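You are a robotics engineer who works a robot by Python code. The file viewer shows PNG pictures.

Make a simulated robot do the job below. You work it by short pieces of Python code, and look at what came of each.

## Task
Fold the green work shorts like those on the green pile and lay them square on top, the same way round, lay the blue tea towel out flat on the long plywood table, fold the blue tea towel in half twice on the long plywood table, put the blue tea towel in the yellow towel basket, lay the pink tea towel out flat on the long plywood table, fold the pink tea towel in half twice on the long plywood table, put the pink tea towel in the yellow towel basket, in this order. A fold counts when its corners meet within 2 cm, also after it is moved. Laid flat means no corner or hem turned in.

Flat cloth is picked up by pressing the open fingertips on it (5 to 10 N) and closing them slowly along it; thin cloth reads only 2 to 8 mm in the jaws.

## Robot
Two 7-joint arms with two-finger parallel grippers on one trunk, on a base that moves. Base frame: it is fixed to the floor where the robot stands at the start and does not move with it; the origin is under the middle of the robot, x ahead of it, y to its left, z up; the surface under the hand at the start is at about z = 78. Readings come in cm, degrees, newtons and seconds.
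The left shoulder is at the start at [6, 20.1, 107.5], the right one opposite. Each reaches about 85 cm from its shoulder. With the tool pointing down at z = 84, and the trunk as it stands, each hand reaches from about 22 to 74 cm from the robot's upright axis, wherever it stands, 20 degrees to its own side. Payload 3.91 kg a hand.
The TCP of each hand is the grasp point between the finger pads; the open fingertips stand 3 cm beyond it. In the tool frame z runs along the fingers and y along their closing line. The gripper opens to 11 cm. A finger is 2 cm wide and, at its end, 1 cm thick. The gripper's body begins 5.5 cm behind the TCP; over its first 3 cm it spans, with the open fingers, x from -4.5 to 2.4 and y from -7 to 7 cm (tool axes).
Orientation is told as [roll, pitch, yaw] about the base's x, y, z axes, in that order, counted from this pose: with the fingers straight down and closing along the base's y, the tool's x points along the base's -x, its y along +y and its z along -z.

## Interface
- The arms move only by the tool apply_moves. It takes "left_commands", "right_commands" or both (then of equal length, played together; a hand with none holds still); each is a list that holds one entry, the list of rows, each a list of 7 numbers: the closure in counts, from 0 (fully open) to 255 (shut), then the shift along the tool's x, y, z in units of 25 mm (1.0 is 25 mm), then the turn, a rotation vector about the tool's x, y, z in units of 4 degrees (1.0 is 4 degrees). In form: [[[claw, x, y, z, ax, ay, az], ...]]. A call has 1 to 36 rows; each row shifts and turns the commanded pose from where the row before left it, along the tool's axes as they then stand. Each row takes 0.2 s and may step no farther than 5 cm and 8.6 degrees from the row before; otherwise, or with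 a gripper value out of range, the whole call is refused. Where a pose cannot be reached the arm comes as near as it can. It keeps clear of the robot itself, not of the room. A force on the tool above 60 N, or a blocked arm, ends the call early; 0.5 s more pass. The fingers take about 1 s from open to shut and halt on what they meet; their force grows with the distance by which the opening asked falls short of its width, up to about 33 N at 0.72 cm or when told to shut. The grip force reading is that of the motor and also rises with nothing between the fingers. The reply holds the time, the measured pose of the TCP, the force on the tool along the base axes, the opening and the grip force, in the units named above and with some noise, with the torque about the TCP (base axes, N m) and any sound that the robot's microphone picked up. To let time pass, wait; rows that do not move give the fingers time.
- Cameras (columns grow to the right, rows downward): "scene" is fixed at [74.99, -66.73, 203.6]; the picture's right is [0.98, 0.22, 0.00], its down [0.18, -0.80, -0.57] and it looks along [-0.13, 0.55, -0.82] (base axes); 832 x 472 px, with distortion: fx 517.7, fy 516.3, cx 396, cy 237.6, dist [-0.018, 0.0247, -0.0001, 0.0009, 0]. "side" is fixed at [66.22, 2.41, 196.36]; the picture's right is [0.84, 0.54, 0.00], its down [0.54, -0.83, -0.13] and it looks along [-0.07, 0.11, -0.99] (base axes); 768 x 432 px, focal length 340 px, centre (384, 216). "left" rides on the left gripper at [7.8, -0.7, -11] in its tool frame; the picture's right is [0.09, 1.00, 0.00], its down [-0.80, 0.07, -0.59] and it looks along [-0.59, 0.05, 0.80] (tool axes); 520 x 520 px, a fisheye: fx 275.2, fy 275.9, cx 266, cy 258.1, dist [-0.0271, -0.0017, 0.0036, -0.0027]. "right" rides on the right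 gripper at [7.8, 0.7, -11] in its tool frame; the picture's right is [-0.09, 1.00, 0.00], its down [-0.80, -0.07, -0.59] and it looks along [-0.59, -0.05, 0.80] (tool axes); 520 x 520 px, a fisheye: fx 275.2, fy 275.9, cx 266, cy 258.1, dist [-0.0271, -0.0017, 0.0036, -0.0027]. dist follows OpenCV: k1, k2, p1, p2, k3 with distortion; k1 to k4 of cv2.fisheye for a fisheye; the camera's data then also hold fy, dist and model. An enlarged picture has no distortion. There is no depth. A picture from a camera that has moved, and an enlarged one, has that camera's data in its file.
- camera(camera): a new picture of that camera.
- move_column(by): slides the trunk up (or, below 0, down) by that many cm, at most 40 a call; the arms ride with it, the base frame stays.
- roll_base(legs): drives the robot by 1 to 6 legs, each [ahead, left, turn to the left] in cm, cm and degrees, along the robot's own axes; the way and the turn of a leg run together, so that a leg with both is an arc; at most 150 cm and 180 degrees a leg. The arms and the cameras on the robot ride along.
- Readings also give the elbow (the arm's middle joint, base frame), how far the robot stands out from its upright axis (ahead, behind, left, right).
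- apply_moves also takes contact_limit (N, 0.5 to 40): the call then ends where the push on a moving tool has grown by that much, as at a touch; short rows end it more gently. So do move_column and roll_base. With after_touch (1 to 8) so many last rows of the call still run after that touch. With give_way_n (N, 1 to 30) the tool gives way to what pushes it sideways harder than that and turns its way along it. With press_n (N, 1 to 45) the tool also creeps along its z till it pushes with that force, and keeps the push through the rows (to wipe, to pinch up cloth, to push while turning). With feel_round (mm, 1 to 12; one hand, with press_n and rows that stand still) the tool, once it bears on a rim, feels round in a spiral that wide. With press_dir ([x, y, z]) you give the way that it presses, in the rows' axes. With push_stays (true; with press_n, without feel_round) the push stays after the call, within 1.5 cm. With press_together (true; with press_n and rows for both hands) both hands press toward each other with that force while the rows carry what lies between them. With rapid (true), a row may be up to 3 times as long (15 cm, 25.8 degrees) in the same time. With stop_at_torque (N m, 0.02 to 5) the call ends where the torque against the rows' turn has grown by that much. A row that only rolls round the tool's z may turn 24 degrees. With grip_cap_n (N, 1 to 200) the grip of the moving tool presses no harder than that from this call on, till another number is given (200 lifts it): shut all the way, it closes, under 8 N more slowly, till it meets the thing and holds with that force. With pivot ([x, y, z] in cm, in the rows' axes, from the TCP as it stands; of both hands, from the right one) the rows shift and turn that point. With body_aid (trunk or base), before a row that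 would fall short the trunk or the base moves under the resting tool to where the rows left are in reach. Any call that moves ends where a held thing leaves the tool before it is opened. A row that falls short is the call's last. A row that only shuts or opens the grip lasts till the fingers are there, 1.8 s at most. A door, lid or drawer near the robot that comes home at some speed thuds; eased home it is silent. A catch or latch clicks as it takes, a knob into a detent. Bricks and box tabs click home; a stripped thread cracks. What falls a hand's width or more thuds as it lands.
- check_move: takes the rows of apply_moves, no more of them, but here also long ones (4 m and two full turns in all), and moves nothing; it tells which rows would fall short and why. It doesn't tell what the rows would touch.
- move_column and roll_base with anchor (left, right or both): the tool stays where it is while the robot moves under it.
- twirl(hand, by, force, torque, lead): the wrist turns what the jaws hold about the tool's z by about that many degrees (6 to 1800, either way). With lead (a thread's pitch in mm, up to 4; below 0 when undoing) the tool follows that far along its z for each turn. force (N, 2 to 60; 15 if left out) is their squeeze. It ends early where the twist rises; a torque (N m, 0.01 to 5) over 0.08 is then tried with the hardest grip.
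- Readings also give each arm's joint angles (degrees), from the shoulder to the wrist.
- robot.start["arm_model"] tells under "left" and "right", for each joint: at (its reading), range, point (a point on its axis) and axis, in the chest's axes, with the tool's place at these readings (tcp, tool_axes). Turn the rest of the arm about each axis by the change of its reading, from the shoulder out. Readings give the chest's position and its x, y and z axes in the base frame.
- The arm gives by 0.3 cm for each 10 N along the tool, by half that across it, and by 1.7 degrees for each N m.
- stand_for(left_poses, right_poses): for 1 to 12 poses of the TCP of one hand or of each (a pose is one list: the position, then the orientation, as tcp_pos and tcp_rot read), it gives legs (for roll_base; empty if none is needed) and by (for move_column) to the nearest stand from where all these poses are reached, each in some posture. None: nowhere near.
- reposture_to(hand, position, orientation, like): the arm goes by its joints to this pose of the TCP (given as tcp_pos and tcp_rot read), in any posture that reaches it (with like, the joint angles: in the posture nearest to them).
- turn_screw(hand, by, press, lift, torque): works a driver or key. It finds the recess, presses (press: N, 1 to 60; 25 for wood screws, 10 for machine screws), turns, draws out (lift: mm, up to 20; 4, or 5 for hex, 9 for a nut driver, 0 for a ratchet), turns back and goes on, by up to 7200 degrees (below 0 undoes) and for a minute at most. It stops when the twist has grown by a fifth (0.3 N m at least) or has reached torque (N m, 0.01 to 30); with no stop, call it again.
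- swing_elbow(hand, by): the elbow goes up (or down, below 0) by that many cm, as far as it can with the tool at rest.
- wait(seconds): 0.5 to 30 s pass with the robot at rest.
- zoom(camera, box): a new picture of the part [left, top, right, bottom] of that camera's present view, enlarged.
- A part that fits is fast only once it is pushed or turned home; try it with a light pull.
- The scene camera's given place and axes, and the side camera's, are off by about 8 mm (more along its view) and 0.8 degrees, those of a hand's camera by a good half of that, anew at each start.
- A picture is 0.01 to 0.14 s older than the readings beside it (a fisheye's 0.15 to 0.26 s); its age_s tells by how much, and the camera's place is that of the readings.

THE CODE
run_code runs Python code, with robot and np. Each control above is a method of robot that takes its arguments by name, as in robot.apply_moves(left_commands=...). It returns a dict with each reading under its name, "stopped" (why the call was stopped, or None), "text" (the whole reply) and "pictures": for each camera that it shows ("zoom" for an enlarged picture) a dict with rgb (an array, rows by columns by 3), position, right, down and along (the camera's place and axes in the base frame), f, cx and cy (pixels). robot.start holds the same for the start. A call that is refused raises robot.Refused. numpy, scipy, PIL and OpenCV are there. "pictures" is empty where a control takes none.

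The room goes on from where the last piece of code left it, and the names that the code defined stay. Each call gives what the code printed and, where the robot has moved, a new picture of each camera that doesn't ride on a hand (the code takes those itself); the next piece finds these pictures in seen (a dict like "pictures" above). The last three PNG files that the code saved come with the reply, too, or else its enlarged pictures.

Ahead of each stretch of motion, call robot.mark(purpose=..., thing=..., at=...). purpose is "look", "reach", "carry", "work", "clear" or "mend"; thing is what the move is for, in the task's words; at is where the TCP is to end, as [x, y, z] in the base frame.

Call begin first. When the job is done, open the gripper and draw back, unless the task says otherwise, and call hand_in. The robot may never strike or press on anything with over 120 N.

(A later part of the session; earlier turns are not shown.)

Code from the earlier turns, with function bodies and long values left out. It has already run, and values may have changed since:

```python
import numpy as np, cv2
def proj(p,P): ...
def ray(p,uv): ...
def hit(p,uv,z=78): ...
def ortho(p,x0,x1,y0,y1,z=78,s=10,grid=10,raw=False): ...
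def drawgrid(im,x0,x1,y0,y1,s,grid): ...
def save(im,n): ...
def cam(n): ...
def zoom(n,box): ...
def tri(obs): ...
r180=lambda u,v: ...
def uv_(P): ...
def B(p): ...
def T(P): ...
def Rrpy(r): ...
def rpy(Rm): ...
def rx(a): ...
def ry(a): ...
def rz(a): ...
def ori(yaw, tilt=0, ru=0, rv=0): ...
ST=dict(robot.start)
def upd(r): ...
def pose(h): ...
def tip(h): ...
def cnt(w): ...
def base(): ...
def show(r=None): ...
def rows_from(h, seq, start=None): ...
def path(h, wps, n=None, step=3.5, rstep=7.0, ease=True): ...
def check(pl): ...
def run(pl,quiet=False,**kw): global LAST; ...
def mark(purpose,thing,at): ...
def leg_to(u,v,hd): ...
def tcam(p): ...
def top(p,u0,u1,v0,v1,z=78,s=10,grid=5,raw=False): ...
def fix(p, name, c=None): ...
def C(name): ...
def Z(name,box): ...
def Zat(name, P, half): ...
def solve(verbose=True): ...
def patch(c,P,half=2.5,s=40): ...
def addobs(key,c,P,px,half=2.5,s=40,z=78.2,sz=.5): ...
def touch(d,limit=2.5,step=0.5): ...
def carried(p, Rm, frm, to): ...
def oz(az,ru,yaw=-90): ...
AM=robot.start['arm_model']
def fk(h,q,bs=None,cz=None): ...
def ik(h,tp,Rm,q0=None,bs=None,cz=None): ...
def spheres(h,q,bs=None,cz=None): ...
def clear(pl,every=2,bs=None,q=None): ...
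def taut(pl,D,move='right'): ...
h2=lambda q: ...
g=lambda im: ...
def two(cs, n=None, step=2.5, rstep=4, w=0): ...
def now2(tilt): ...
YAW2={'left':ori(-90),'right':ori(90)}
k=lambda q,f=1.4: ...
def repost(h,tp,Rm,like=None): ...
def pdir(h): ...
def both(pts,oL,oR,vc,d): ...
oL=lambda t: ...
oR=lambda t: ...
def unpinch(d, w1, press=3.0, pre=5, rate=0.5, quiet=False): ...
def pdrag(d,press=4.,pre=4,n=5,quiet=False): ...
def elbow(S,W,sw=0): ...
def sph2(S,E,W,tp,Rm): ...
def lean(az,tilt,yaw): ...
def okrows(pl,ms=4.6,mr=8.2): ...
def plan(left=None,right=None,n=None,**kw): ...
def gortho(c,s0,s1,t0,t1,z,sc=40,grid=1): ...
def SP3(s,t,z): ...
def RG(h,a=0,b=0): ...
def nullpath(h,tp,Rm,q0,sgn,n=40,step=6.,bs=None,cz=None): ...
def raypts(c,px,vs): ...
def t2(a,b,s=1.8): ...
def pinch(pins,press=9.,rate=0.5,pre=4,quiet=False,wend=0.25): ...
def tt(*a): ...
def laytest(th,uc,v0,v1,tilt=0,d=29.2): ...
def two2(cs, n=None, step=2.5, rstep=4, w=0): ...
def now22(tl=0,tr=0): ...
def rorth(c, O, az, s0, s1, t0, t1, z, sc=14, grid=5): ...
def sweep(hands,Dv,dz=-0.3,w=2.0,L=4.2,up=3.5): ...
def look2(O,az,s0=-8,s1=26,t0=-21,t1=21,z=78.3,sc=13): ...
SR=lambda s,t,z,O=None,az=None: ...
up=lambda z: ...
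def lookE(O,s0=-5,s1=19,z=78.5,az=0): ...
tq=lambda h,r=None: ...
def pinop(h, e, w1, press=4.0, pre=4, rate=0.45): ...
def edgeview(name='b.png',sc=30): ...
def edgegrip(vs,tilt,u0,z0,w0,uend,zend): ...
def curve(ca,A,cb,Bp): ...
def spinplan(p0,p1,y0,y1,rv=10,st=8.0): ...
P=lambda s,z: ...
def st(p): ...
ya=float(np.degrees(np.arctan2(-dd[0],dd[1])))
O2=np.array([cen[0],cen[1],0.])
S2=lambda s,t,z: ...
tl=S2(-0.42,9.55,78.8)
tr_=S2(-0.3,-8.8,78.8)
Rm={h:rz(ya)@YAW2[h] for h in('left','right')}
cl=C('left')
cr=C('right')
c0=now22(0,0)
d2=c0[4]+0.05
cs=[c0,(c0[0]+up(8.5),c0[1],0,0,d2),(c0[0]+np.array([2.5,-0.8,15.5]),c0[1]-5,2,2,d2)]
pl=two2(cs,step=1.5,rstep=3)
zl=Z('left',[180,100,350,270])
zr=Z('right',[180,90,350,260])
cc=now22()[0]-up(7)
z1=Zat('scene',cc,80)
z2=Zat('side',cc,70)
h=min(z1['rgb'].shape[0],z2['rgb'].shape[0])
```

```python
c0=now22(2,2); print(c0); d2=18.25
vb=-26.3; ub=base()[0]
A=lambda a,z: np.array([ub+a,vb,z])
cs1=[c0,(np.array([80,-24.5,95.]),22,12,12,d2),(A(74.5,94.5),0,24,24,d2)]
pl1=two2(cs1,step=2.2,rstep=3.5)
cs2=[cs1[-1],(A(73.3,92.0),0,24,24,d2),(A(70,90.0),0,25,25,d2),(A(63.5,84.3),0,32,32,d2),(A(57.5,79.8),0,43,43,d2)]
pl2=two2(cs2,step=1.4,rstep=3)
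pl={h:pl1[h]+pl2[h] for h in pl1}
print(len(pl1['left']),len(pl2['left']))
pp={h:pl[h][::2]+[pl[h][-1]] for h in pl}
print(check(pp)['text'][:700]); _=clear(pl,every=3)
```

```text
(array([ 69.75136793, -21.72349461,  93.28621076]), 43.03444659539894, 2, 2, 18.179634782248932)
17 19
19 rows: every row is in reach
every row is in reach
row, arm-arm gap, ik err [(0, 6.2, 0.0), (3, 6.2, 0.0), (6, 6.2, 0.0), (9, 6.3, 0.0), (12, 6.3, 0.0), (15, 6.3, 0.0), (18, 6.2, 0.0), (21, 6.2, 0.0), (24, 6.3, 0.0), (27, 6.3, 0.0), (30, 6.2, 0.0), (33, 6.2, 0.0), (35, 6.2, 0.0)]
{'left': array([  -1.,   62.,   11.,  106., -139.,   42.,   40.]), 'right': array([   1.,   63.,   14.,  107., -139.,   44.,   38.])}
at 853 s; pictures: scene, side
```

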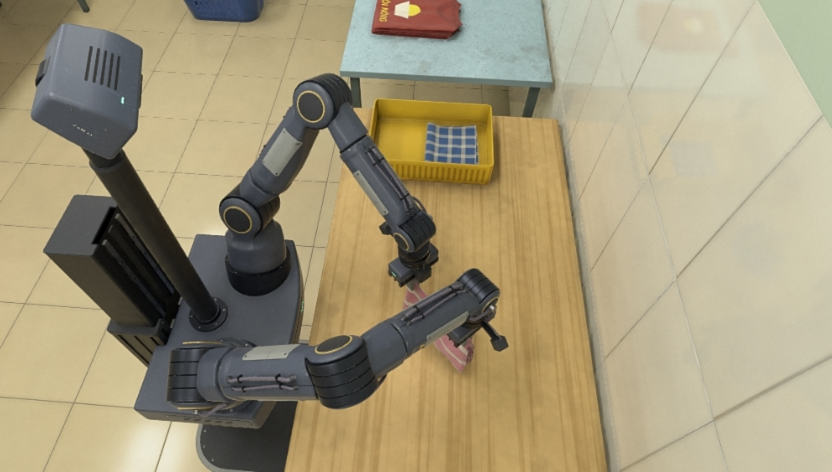

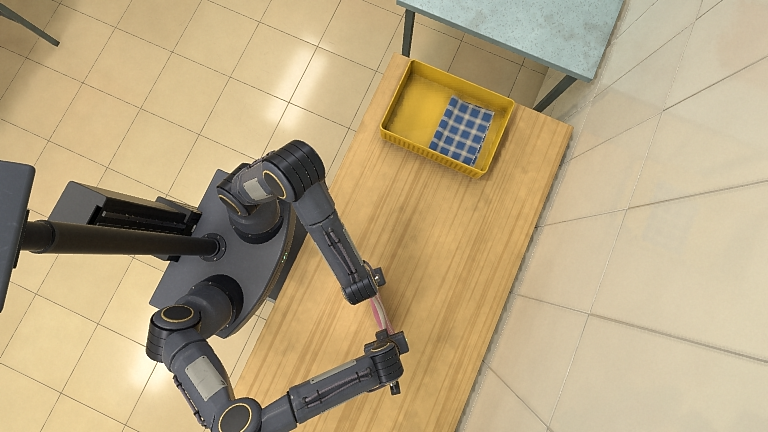

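```python
mark('work','pink tea towel',[62.5,vb+9,97])
r=run(pl1)
if not r['stopped']:
    r=upd(robot.roll_base(legs=[leg_to(-12.0,vb,0)])); show(r)
zl=Z('left',[150,100,330,280]); zr=Z('right',[200,90,380,270])
save(np.hstack([g(zl['rgb']),g(zr['rgb'])]),'b.png')
cc=now22()[0]-up(7)
z1=Zat('scene',cc,80); z2=Zat('side',cc,70)
h=min(z1['rgb'].shape[0],z2['rgb'].shape[0])
save(np.hstack([g(z1['rgb'])[:h],g(z2['rgb'])[:h]]),'a.png')
```

```text
left tip [ 93.1  -17.12  94.53] zdir [ 0.41  0.01 -0.91] w 0.47 gf 5.7 F [ 0.1 -0.2 -0.8] q [-7.9, 66.3, 14.9, 44.1, -46.0, 56.6, -61.1] elb [ 55.  -5. 122.]
right tip [ 93.07 -35.42  94.44] zdir [ 0.41  0.   -0.91] w 0.43 gf 32.8 F [ 0.1  0.6 -0.9] q [-4.6, 65.4, 19.7, 46.3, -50.1, 56.3, -60.3] elb [ 55. -48. 122.]
base [ 18.6 -26.3   0.2] chest z 108.28 t 857.9
left tip [ 62.48 -17.54  94.55] zdir [ 0.41  0.01 -0.91] w 0.47 gf 5.5 F [ 0.4 -0.5 -0.5] q [-7.9, 66.2, 14.9, 44.3, -46.0, 56.5, -61.1] elb [ 25.  -5. 123.]
right tip [ 62.34 -35.9   94.52] zdir [ 0.41  0.   -0.91] w 0.43 gf 32.3 F [-0.3  0.9 -0.8] q [-4.6, 65.3, 19.7, 46.3, -50.0, 56.4, -60.3] elb [ 24. -49. 122.]
base [-12.3 -25.5   0.1] chest z 108.28 t 860.7
at 864 s; pictures: scene, side, b.png, a.png
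```

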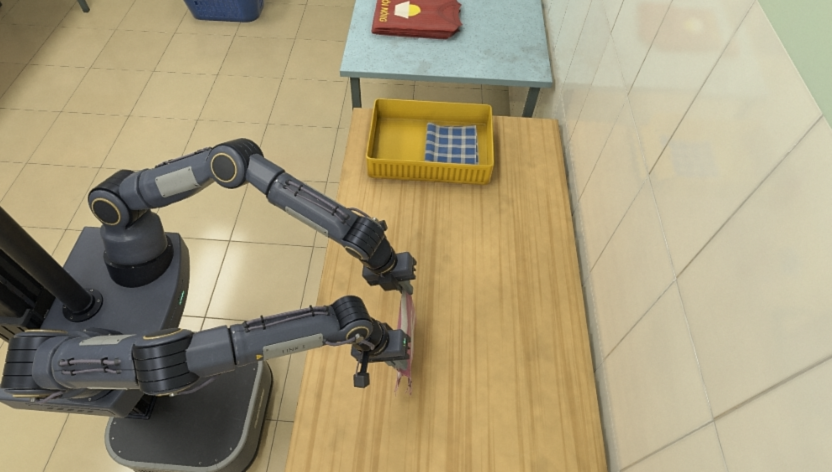

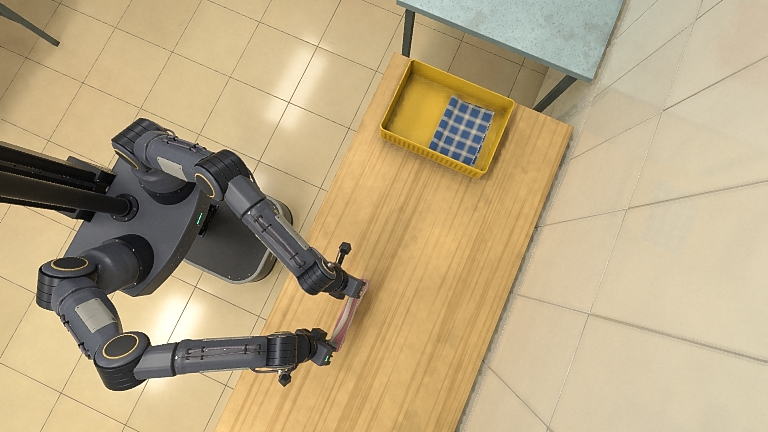

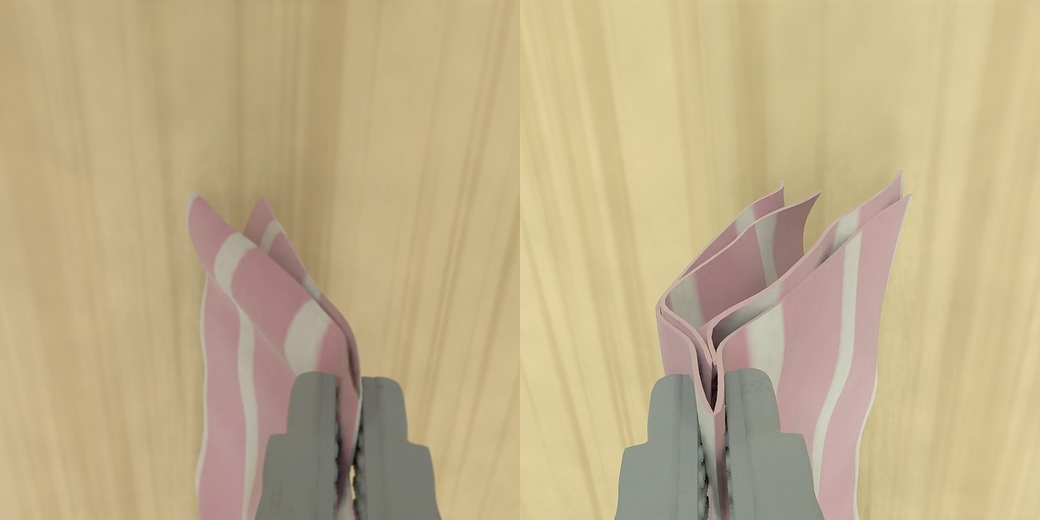

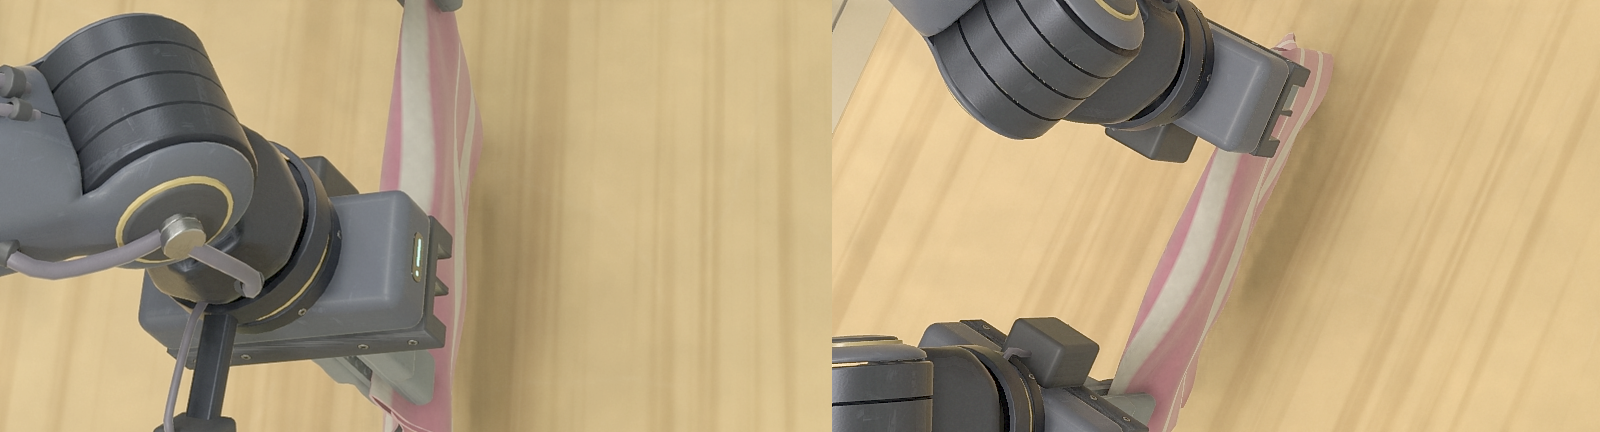

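```python
c0=now22(24,24); print(c0); vb=c0[0][1]
Q=lambda u,z: np.array([u,vb,z])
cs=[c0,(Q(61.8,92.2),0,24,24,d2),(Q(59.5,90.9),0,24.5,24.5,d2),(Q(56.0,88.9),0,27,27,d2)]
pl=two2(cs,step=1.1,rstep=3)
print(len(pl['left']),check(pl)['text'][:300])
mark('work','pink tea towel',[44,vb+9,82])
r=run(pl)
zl=Z('left',[150,100,330,280]); zr=Z('right',[200,90,380,270])
save(np.hstack([g(zl['rgb']),g(zr['rgb'])]),'b.png')
cc=now22()[0]-up(7)
z1=Zat('scene',cc,80); z2=Zat('side',cc,70)
h=min(z1['rgb'].shape[0],z2['rgb'].shape[0])
save(np.hstack([g(z1['rgb'])[:h],g(z2['rgb'])[:h]]),'a.png')
```

```text
(array([ 62.41051686, -26.7190252 ,  94.5358464 ]), -0.43925666077726006, 24, 24, 18.36163274221718)
11 rows: every row is in reach
11 every row is in reach
left tip [ 56.02 -17.55  88.88] zdir [ 0.45  0.   -0.89] w 0.47 gf 5.2 F [ 0.2 -0.3 -0.6] q [-9.2, 58.2, 6.4, 72.6, -53.4, 36.5, -42.5] elb [ 22.  -4. 127.]
right tip [ 55.99 -35.84  88.89] zdir [ 0.45  0.01 -0.89] w 0.43 gf 32.9 F [-0.3  0.4 -1. ] q [-4.6, 57.7, 11.8, 73.2, -57.6, 37.9, -42.9] elb [ 22. -50. 126.]
base [-12.3 -25.5   0.1] chest z 108.28 t 867.8
at 868 s; pictures: scene, side, b.png, a.png
```

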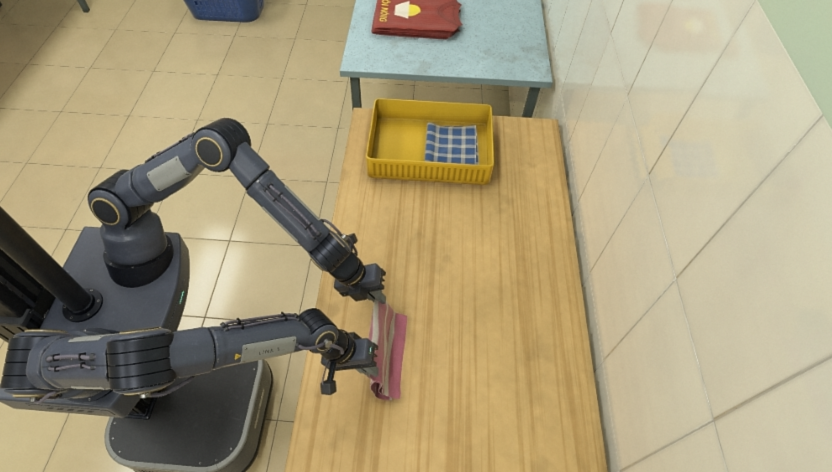

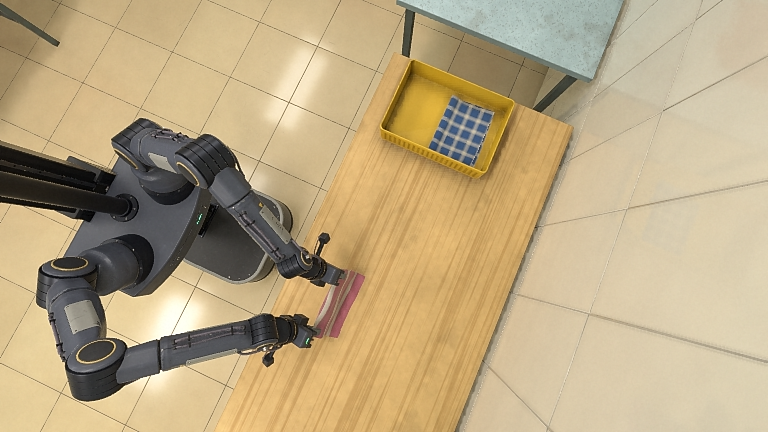

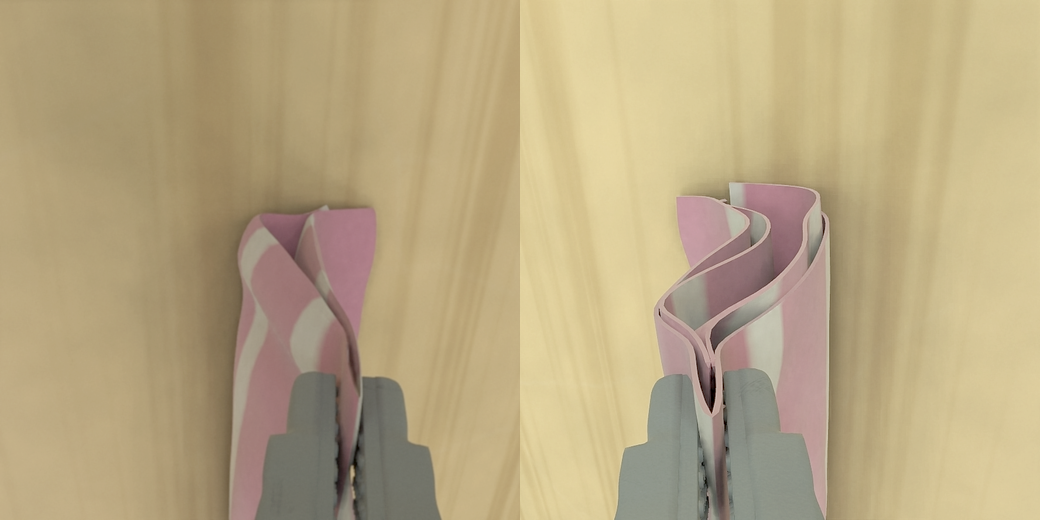

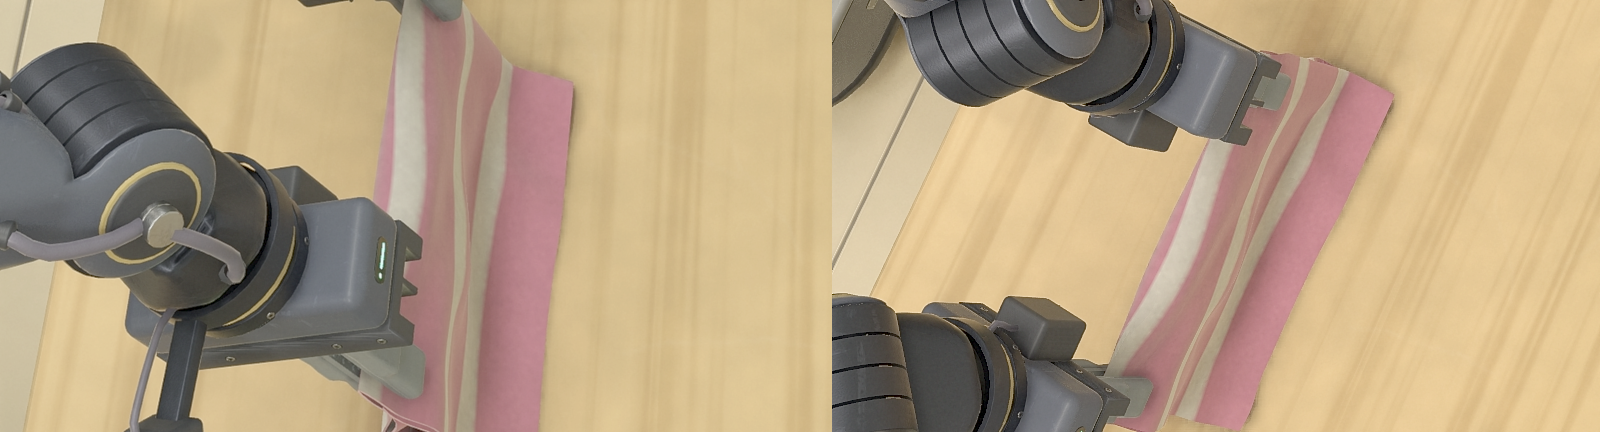

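```python
c0=now22(27,27)
cs=[c0,(Q(50.3,84.0),0,34,34,d2),(Q(45.6,80.2),0,43,43,d2)]
pl=two2(cs,step=1.1,rstep=2.5)
print(len(pl['left']),check(pl)['text'][:300])
r=run(pl)
E=Q(42,0); th=0
zl=Z('left',[200,100,440,340]); zr=Z('right',[100,90,340,330])
save(np.hstack([g(zl['rgb']),g(zr['rgb'])]),'c.png')
cl,cr=lookE(E,-3,21,78.5,0)
```

```text
15 rows: every row is in reach
15 every row is in reach
left tip [ 45.52 -17.66  80.2 ] zdir [ 0.68 -0.   -0.73] w 0.47 gf 5.2 F [ 1.1  0.  -0.5] q [-59.4, 91.9, -63.4, 106.9, -34.6, -30.8, -0.8] elb [ 11. -34. 117.]
right tip [ 45.63 -35.81  80.1 ] zdir [ 0.69 -0.01 -0.73] w 0.43 gf 33.1 F [-0.3  0.  -1.3] q [-9.7, 60.7, 0.1, 107.5, -142.9, 37.4, 52.1] elb [ 23. -47. 126.]
base [-12.3 -25.5   0.1] chest z 108.36 t 871.3
at 871 s; pictures: scene, side, c.png, a.png, b.png
```

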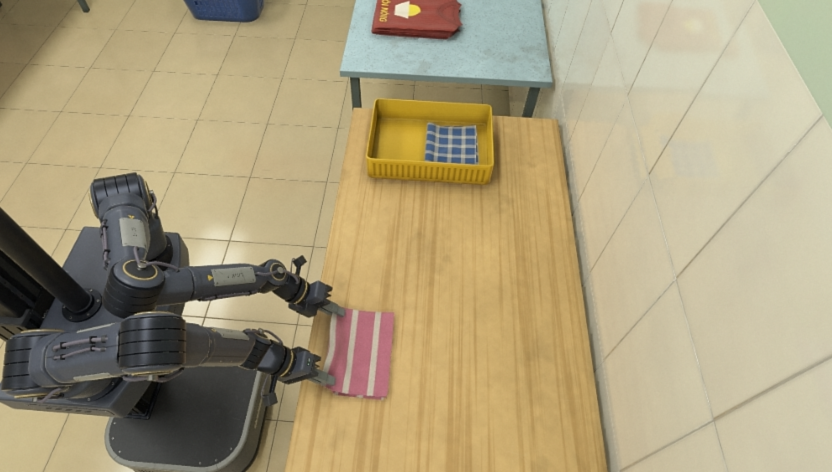

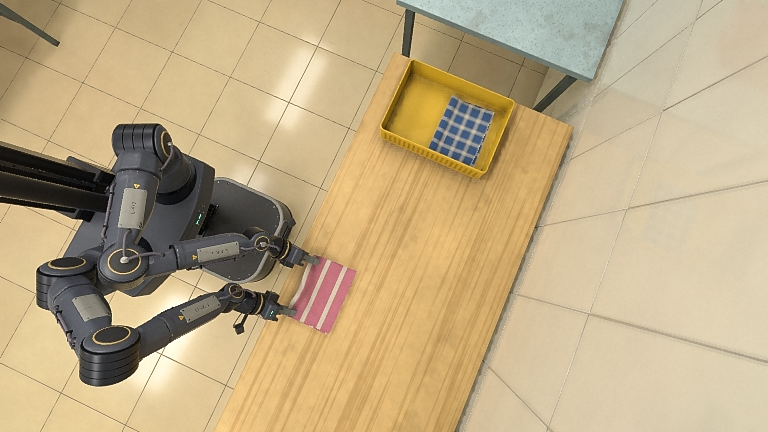

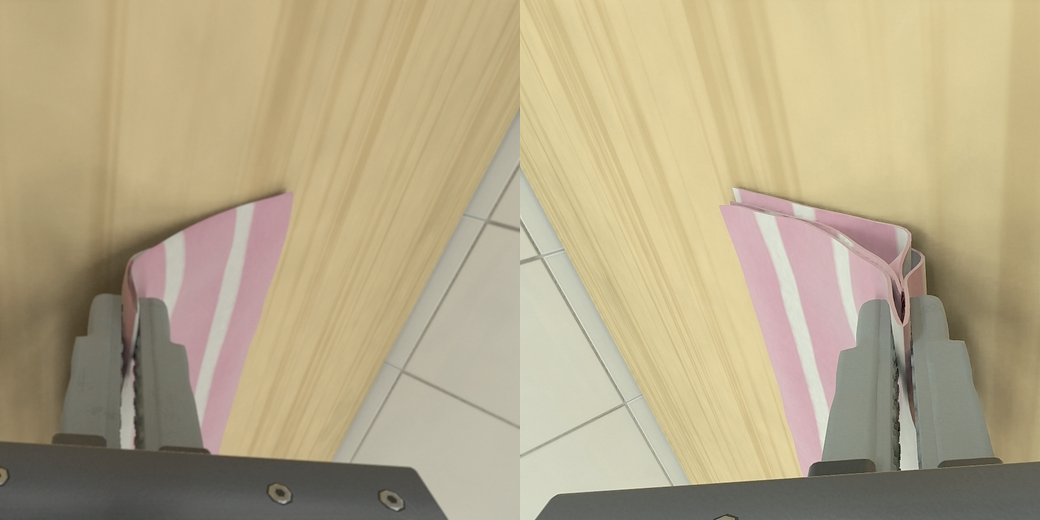

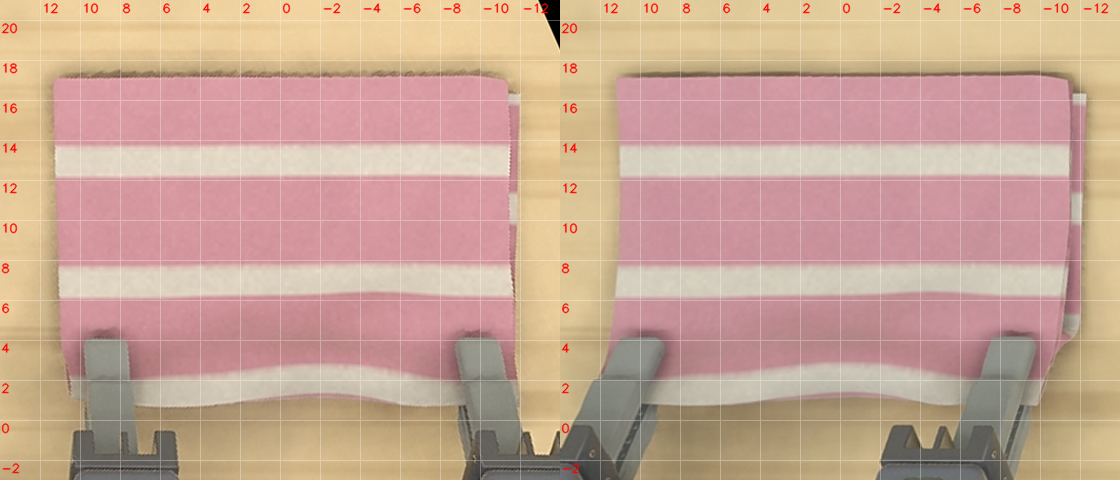

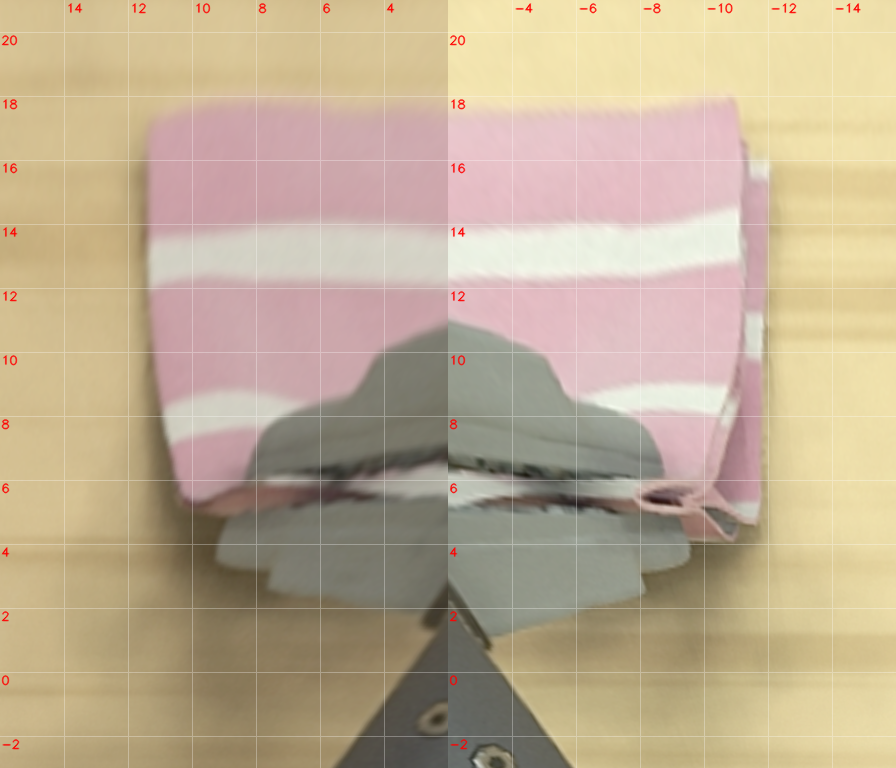

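```python
def gapnow():
    q={h:np.array(ST[h+'_joint angles']) for h in('left','right')}
    a=spheres('left',q['left'],None); b=spheres('right',q['right'],None)
    d=np.linalg.norm(a[:,None,:3]-b[None,:,:3],axis=2)-a[:,None,3]-b[None,:,3]
    i,j=np.unravel_index(d.argmin(),d.shape); return round(float(d.min()),1),np.round(a[i],1),np.round(b[j],1)
print(gapnow())
for h in('left','right'): print([np.round(j['range']) for j in robot.start['arm_model'][h]['joints']] if 'joints' in robot.start['arm_model'][h] else robot.start['arm_model'][h].keys())
z1=Z('scene',[60,220,300,400]); z2=Z('side',[60,200,280,400])
h=min(z1['rgb'].shape[0],z2['rgb'].shape[0])
save(np.hstack([g(z1['rgb'])[:h],g(z2['rgb'])[:h]]),'a.png')
```

```text
(0.4, array([ 10.7, -33. , 117.3,   7.5]), array([  8.1, -46.1, 117. ,   5.5]))
dict_keys(['at', 'range', 'point', 'axis', 'slides', 'tcp', 'tool_axes'])
dict_keys(['at', 'range', 'point', 'axis', 'slides', 'tcp', 'tool_axes'])
at 871 s; pictures: a.png
```

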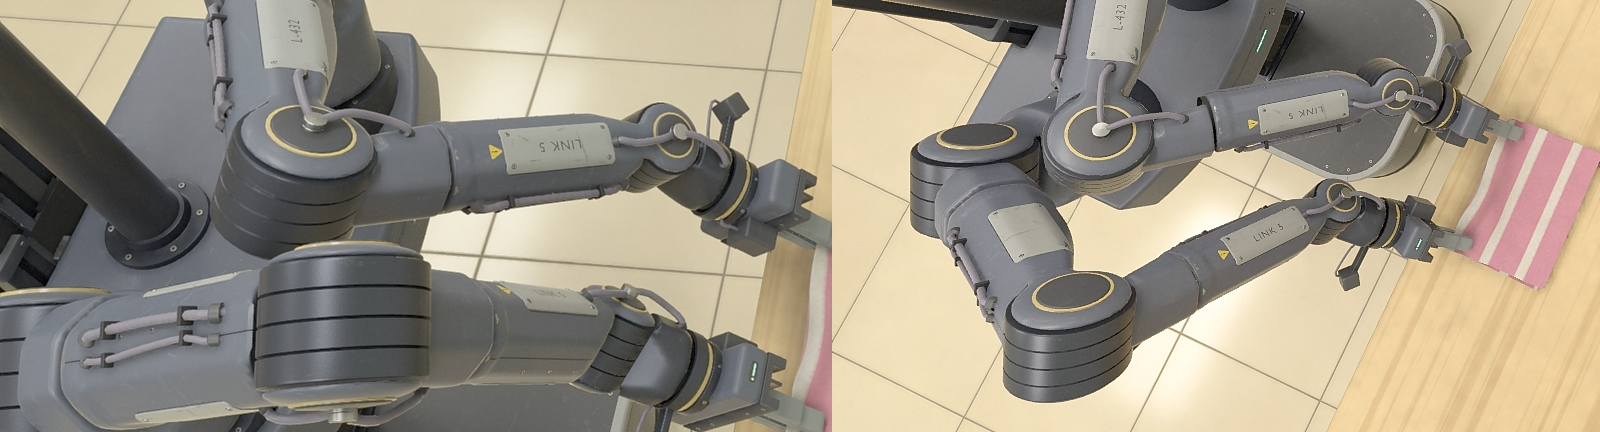

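```python
mark('clear','pink tea towel',[41,vb+9,85])
r=upd(robot.swing_elbow(hand='right',by=-10)); show(r); print(gapnow())
r=upd(robot.swing_elbow(hand='left',by=12)); show(r); print(gapnow()); print(r['text'][:300])
```

```text
left tip [ 45.51 -17.7   80.21] zdir [ 0.68 -0.   -0.73] w 0.47 gf 5.6 F [ 0.9  0.1 -0.7] q [-59.4, 91.8, -63.4, 106.9, -34.7, -30.8, -0.8] elb [ 11. -34. 117.]
right tip [ 45.64 -35.94  80.14] zdir [ 0.69 -0.   -0.73] w 0.43 gf 33.2 F [-0.4  0.3 -1.4] q [19.7, 69.4, 36.3, 107.6, -140.2, 56.6, 19.3] elb [ 24. -60. 116.]
base [-12.3 -25.5   0.1] chest z 108.31 t 872.9
(5.7, array([ 24.4, -21. , 102.5,   5. ]), array([ 28.9, -35.2,  97.4,   5. ]))
left tip [ 45.51 -17.62  80.23] zdir [ 0.68 -0.01 -0.73] w 0.47 gf 5.4 F [ 0.6 -0.1 -0.6] q [-37.1, 67.6, -31.4, 107.0, 15.6, -23.8, -81.6] elb [ 19. -19. 127.]
right tip [ 45.61 -35.86  80.12] zdir [ 0.69 -0.   -0.73] w 0.43 gf 32.9 F [-0.4  0.2 -1. ] q [19.6, 69.4, 36.1, 107.6, -140.3, 56.7, 19.5] elb [ 24. -60. 116.]
base [-12.3 -25.5   0.1] chest z 108.36 t 874.8
(6.2, array([ 36.7, -20. ,  89.2,   3. ]), array([ 36.8, -32.2,  89.1,   3. ]))
t: 874.8
left_tcp_pos: [45.67, -10.67, 82.43]
left_tcp_rot: [42.9, -0.3, -81.2]
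left_wrist_force: [0.6, 0.0, -0.6]
left_moment: [-0.02, 0.01, -0.03]
left_grip_width: 0.47
left_finger_force: 5.4
left_joint angles: [-37.1, 67.6, -31.4, 107.0, 15.6, -23.8, -81.6]
left_elbow: [21.6, -15.9, 126.9]
left h
at 875 s; pictures: scene, side
```

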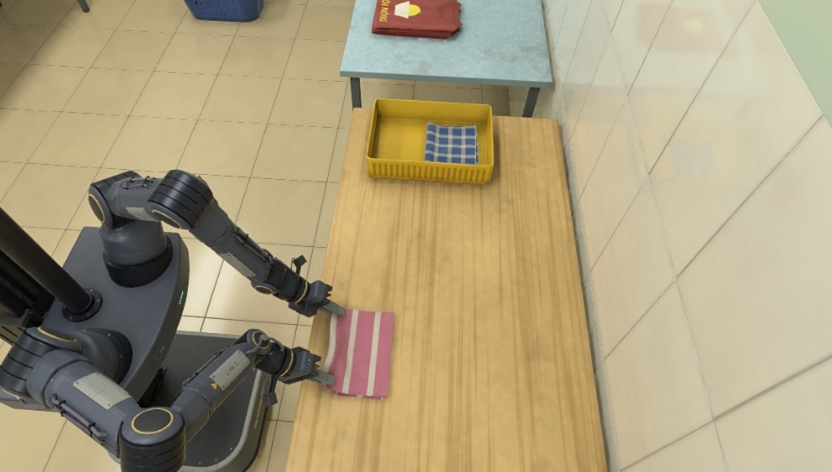

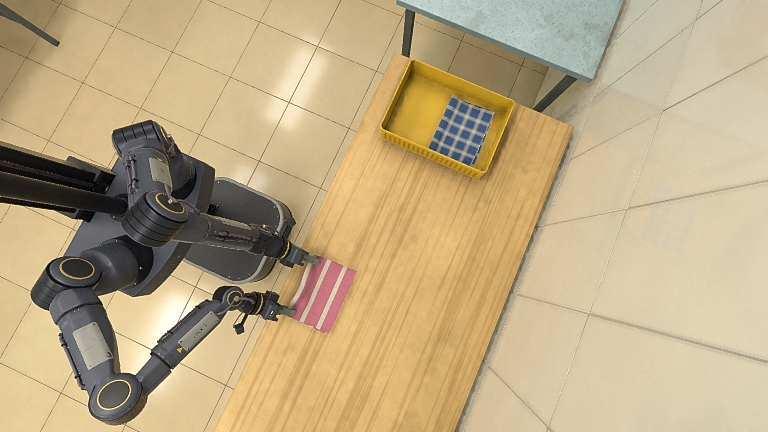

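```python
seq=[(0,-.15),(0.1,-.3),(0.3,-.33),(0.8,-.33),(1.6,-.33),(2.6,-.33),(3.6,-.33),(4.4,-.1),(4.9,1.0),(5.0,2.6),(5.0,3.8)]
pl={}
for h in('left','right'):
    p=tip(h); p[2]=80.15; pl[h]=[(p+np.array([-a,0,b]),ry(-43+(0 if b<0.5 else b*2.2))@YAW2[h],2.0) for a,b in seq]
print(check(pl)['text'][:400]); _=clear(pl,every=2)
r=run(pl); print(gapnow())
zl=Z('left',[200,100,440,340]); zr=Z('right',[100,90,340,330])
save(np.hstack([g(zl['rgb']),g(zr['rgb'])]),'c.png')
cl,cr=lookE(E,-4,20,78.5,0)
```

```text
11 rows: every row is in reach
every row is in reach
row, arm-arm gap, ik err [(0, 6.2, 0.0), (2, 6.2, 0.0), (4, 6.2, 0.0), (6, 6.2, 0.0), (8, 6.2, 0.0), (10, 6.2, 0.0)]
{'left': array([-44.,  59., -35., 112.,  17., -10., -83.]), 'right': array([  20.,   60.,   41.,  114., -122.,   55.,   11.])}
left tip [ 40.54 -17.66  83.9 ] zdir [ 0.57  0.   -0.82] w 1.98 gf 0.1 F [ 0.5  0.3 -0.6] q [-43.8, 57.9, -34.4, 114.1, 17.9, -11.3, -84.7] elb [ 15. -18. 132.]
right tip [ 40.59 -35.82  83.97] zdir [ 0.57 -0.   -0.82] w 1.95 gf 0.0 F [-0.1 -0.2 -1.5] q [19.1, 59.8, 40.7, 115.0, -121.8, 55.7, 12.5] elb [ 21. -61. 121.]
base [-12.3 -25.5   0.1] chest z 108.31 t 877.5
(6.1, array([ 33.1, -20.1,  93.9,   3. ]), array([ 33.2, -32.2,  94. ,   3. ]))
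at 878 s; pictures: scene, side, c.png, a.png, b.png
```

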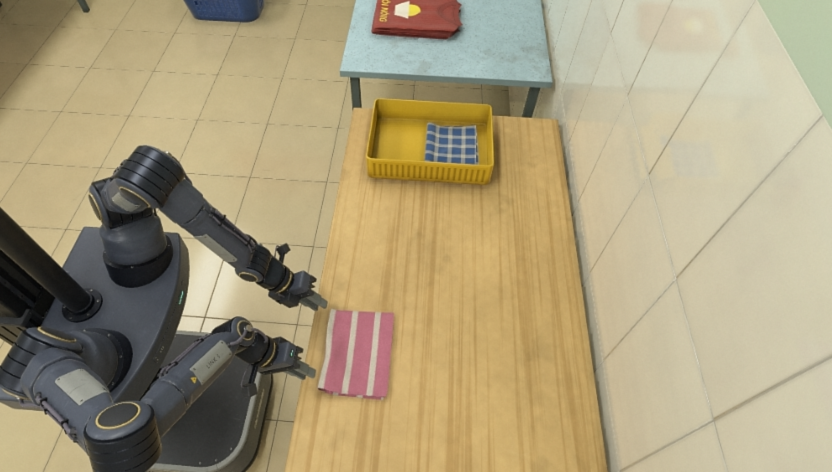

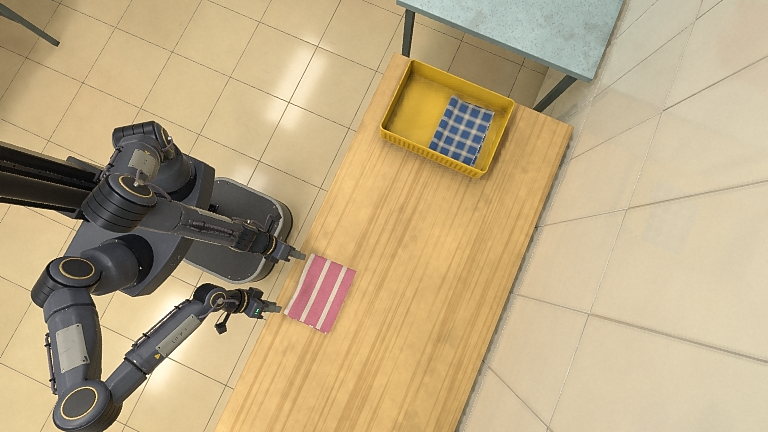

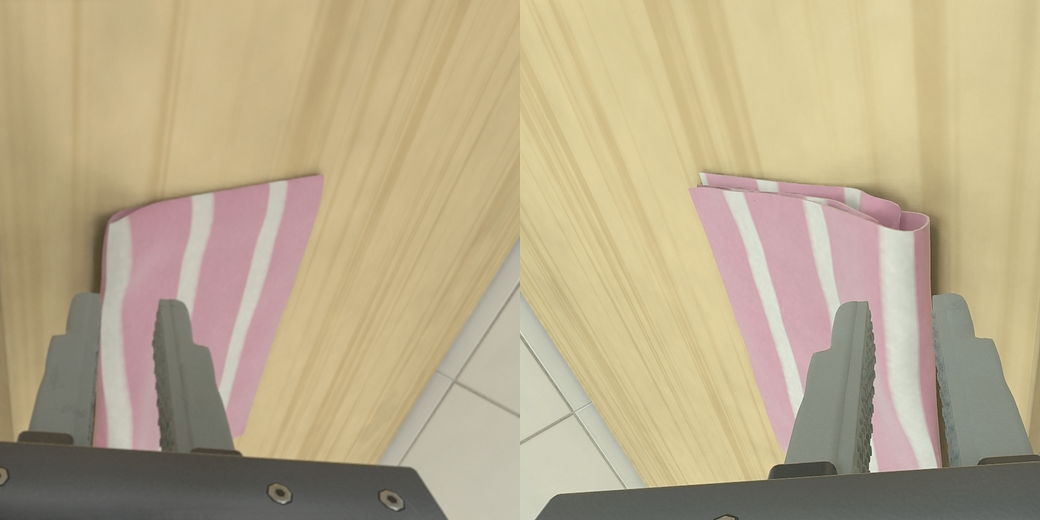

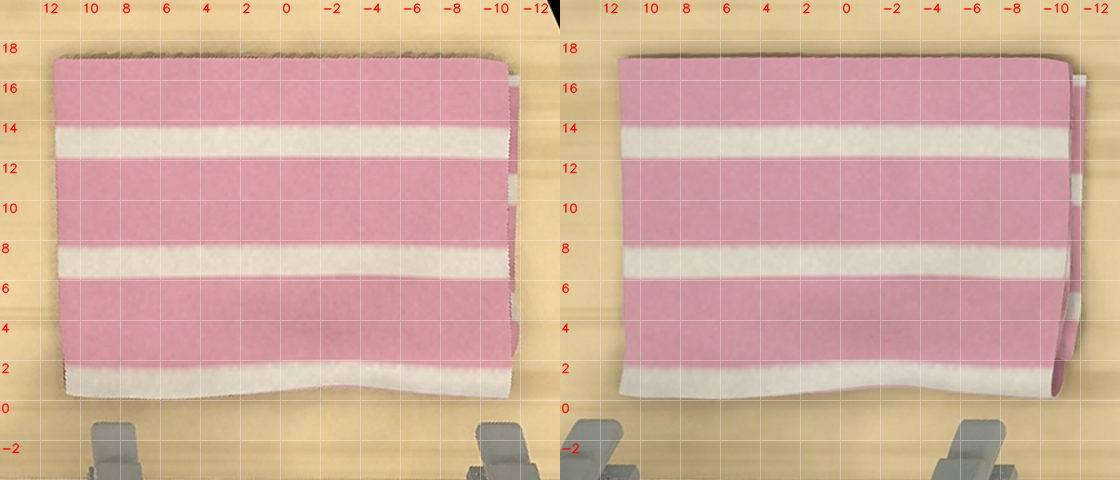

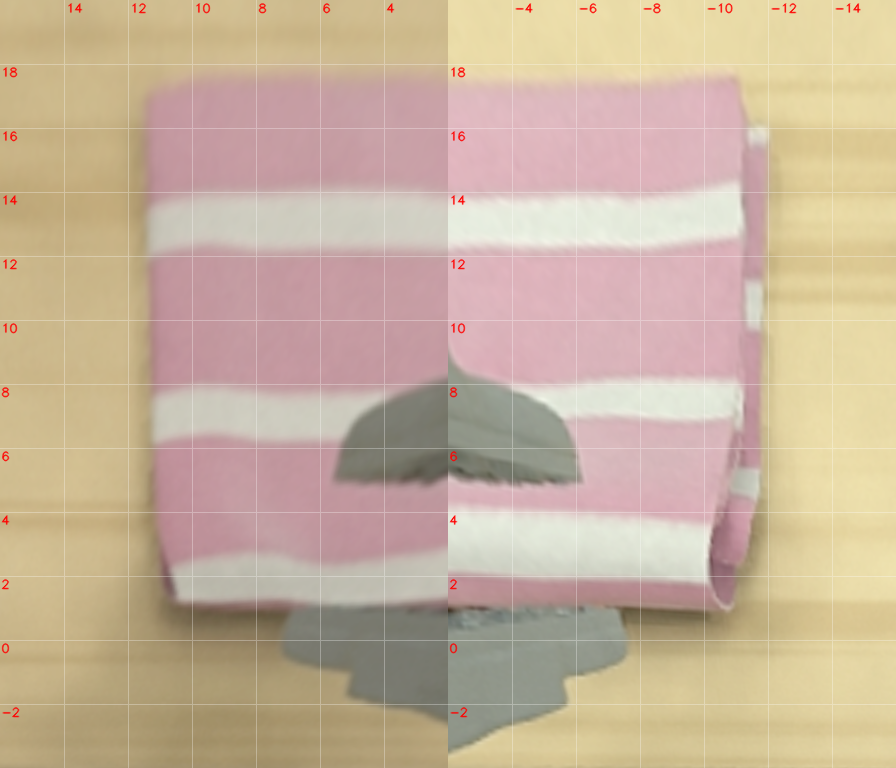

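```python
r=upd(robot.wait(seconds=1.5))
zr1=Zat('right',SR(16.5,-11.6,78.6),30); zr2=Zat('right',SR(2,-11.3,79),45)
save(np.hstack([g(zr1['rgb']),g(zr2['rgb'])]),'b.png')
zl1=Zat('left',SR(16.5,11.3,78.6),30); zl2=Zat('left',SR(2,11,79),45)
save(np.hstack([g(zl1['rgb']),g(zl2['rgb'])]),'c.png')
zs=Zat('scene',SR(8.5,-8,78.6),48); save(g(zs['rgb']),'a.png')
```

```text
at 879 s; pictures: scene, side, b.png, c.png, a.png
```

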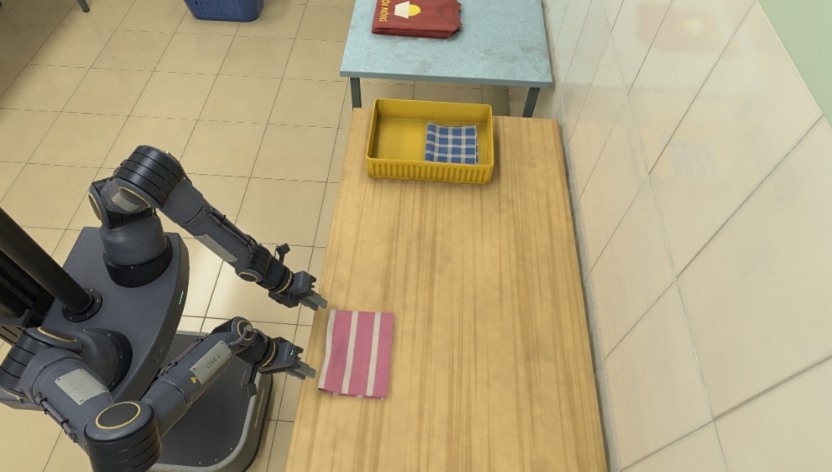

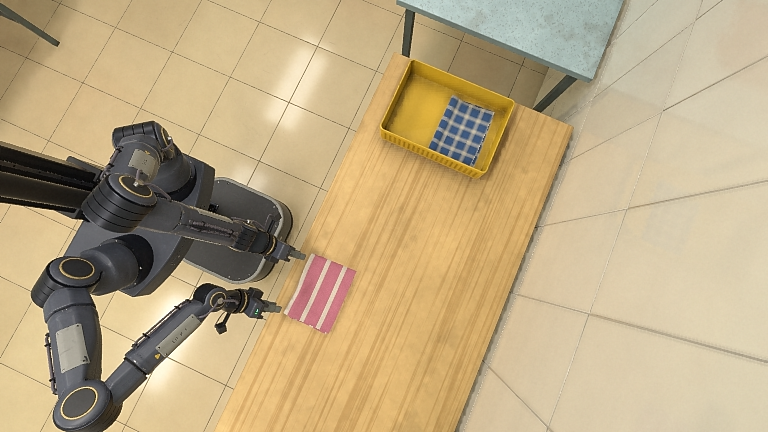

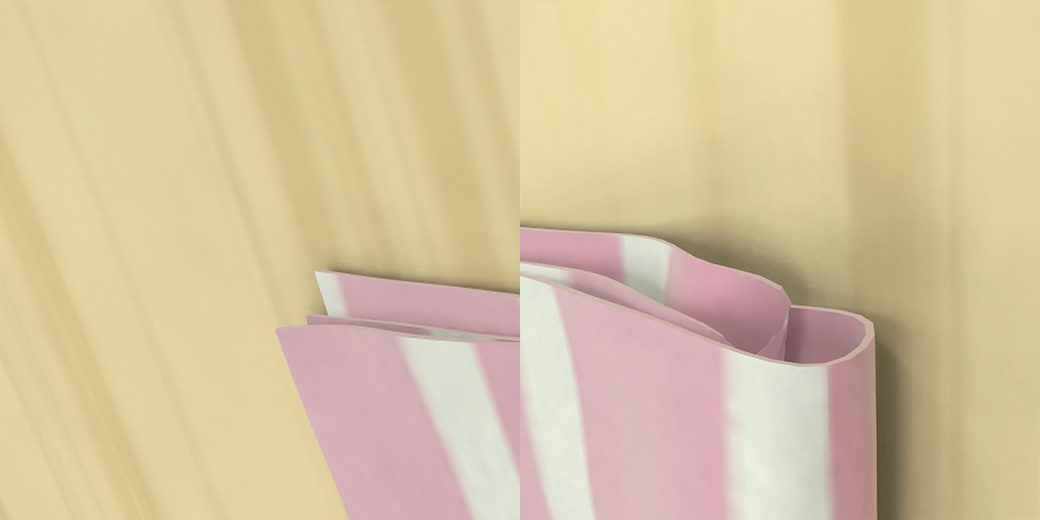

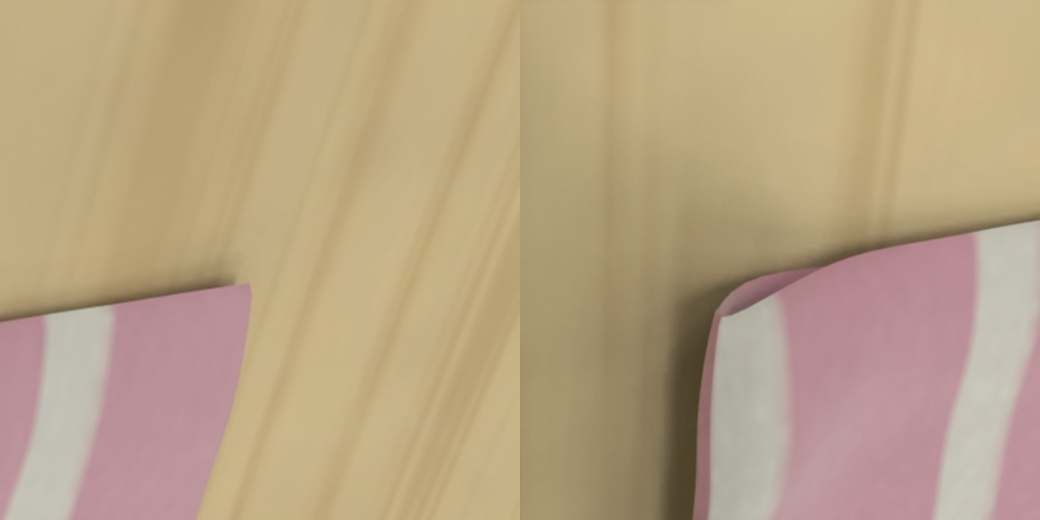

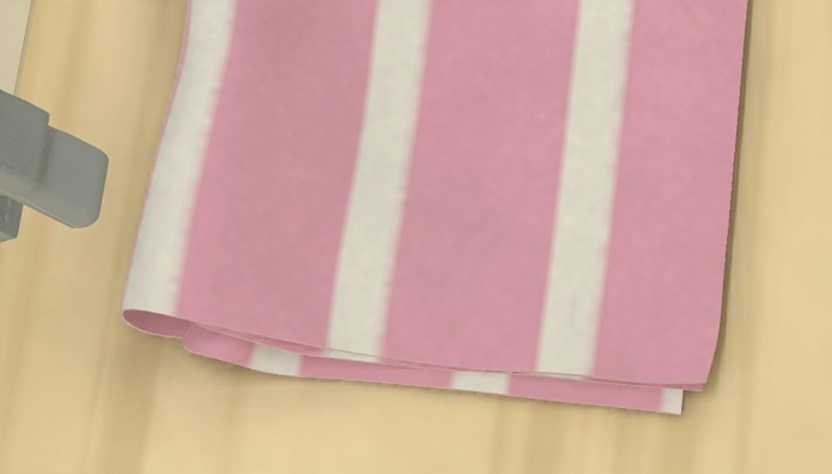

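```python
print(AM['left']['range'])
tilt=32
RL=ry(-tilt)@YAW2['left']; RR=ry(-tilt)@YAW2['right']
hL=np.array([48.4,vb+9.0,83.5]); hR=np.array([48.4,vb-9.0,83.5])
qL,e=ik('left',hL,RL,[15,62,38,100,-110,52,-5]); print(np.round(qL),e, np.round(fk('left',qL,None,None)[2][3]))
q0=np.array(ST['left_joint angles']); qr=np.array(ST['right_joint angles'])
for f in np.linspace(0,1,11):
    q=q0+(qL-q0)*f; p,Rq,J=fk('left',q,None,None)
    a=spheres('left',q); b=spheres('right',qr); dd=np.linalg.norm(a[:,None,:3]-b[None,:,:3],axis=2)-a[:,None,3]-b[None,:,3]
    print(round(f,1),np.round(p+3*Rq[:,2],1),np.round(Rq[:,2],2),round(dd.min(),1))
```

```text
[[-129.0, 129.0], [-84.0, 118.0], [-147.0, 147.0], [2.0, 152.0], [-164.0, 164.0], [-115.0, 115.0], [-172.0, 172.0]]
[  14.   66.   39.   94. -108.   50.   -6.] 0.0002966876781560775 [ 23.   6. 119.]
0.0 [ 39.9 -17.   84.1] [ 0.57  0.   -0.82] 6.2
0.1 [ 37.  -19.8  80.6] [ 0.43 -0.08 -0.9 ] 4.8
0.2 [ 34.2 -21.9  78.2] [ 0.29 -0.14 -0.95] 4.4
0.3 [ 32.  -23.2  76.7] [ 0.17 -0.16 -0.97] 4.4
0.4 [ 30.8 -23.9  75.9] [ 0.09 -0.17 -0.98] 4.4
0.5 [ 30.8 -24.1  75.6] [ 0.06 -0.15 -0.99] 3.9
0.6 [ 32.2 -23.9  75.8] [ 0.08 -0.13 -0.99] 3.5
0.7 [ 34.9 -23.3  76.5] [ 0.14 -0.11 -0.98] 3.2
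0.8 [ 38.7 -22.2  77.9] [ 0.25 -0.09 -0.97] 3.4
0.9 [ 43.3 -20.5  80.2] [ 0.38 -0.05 -0.92] 5.1
1.0 [ 48.4 -17.7  83.5] [ 0.53 -0.   -0.85] 8.5
at 879 s; pictures: none, as the robot has not moved
```

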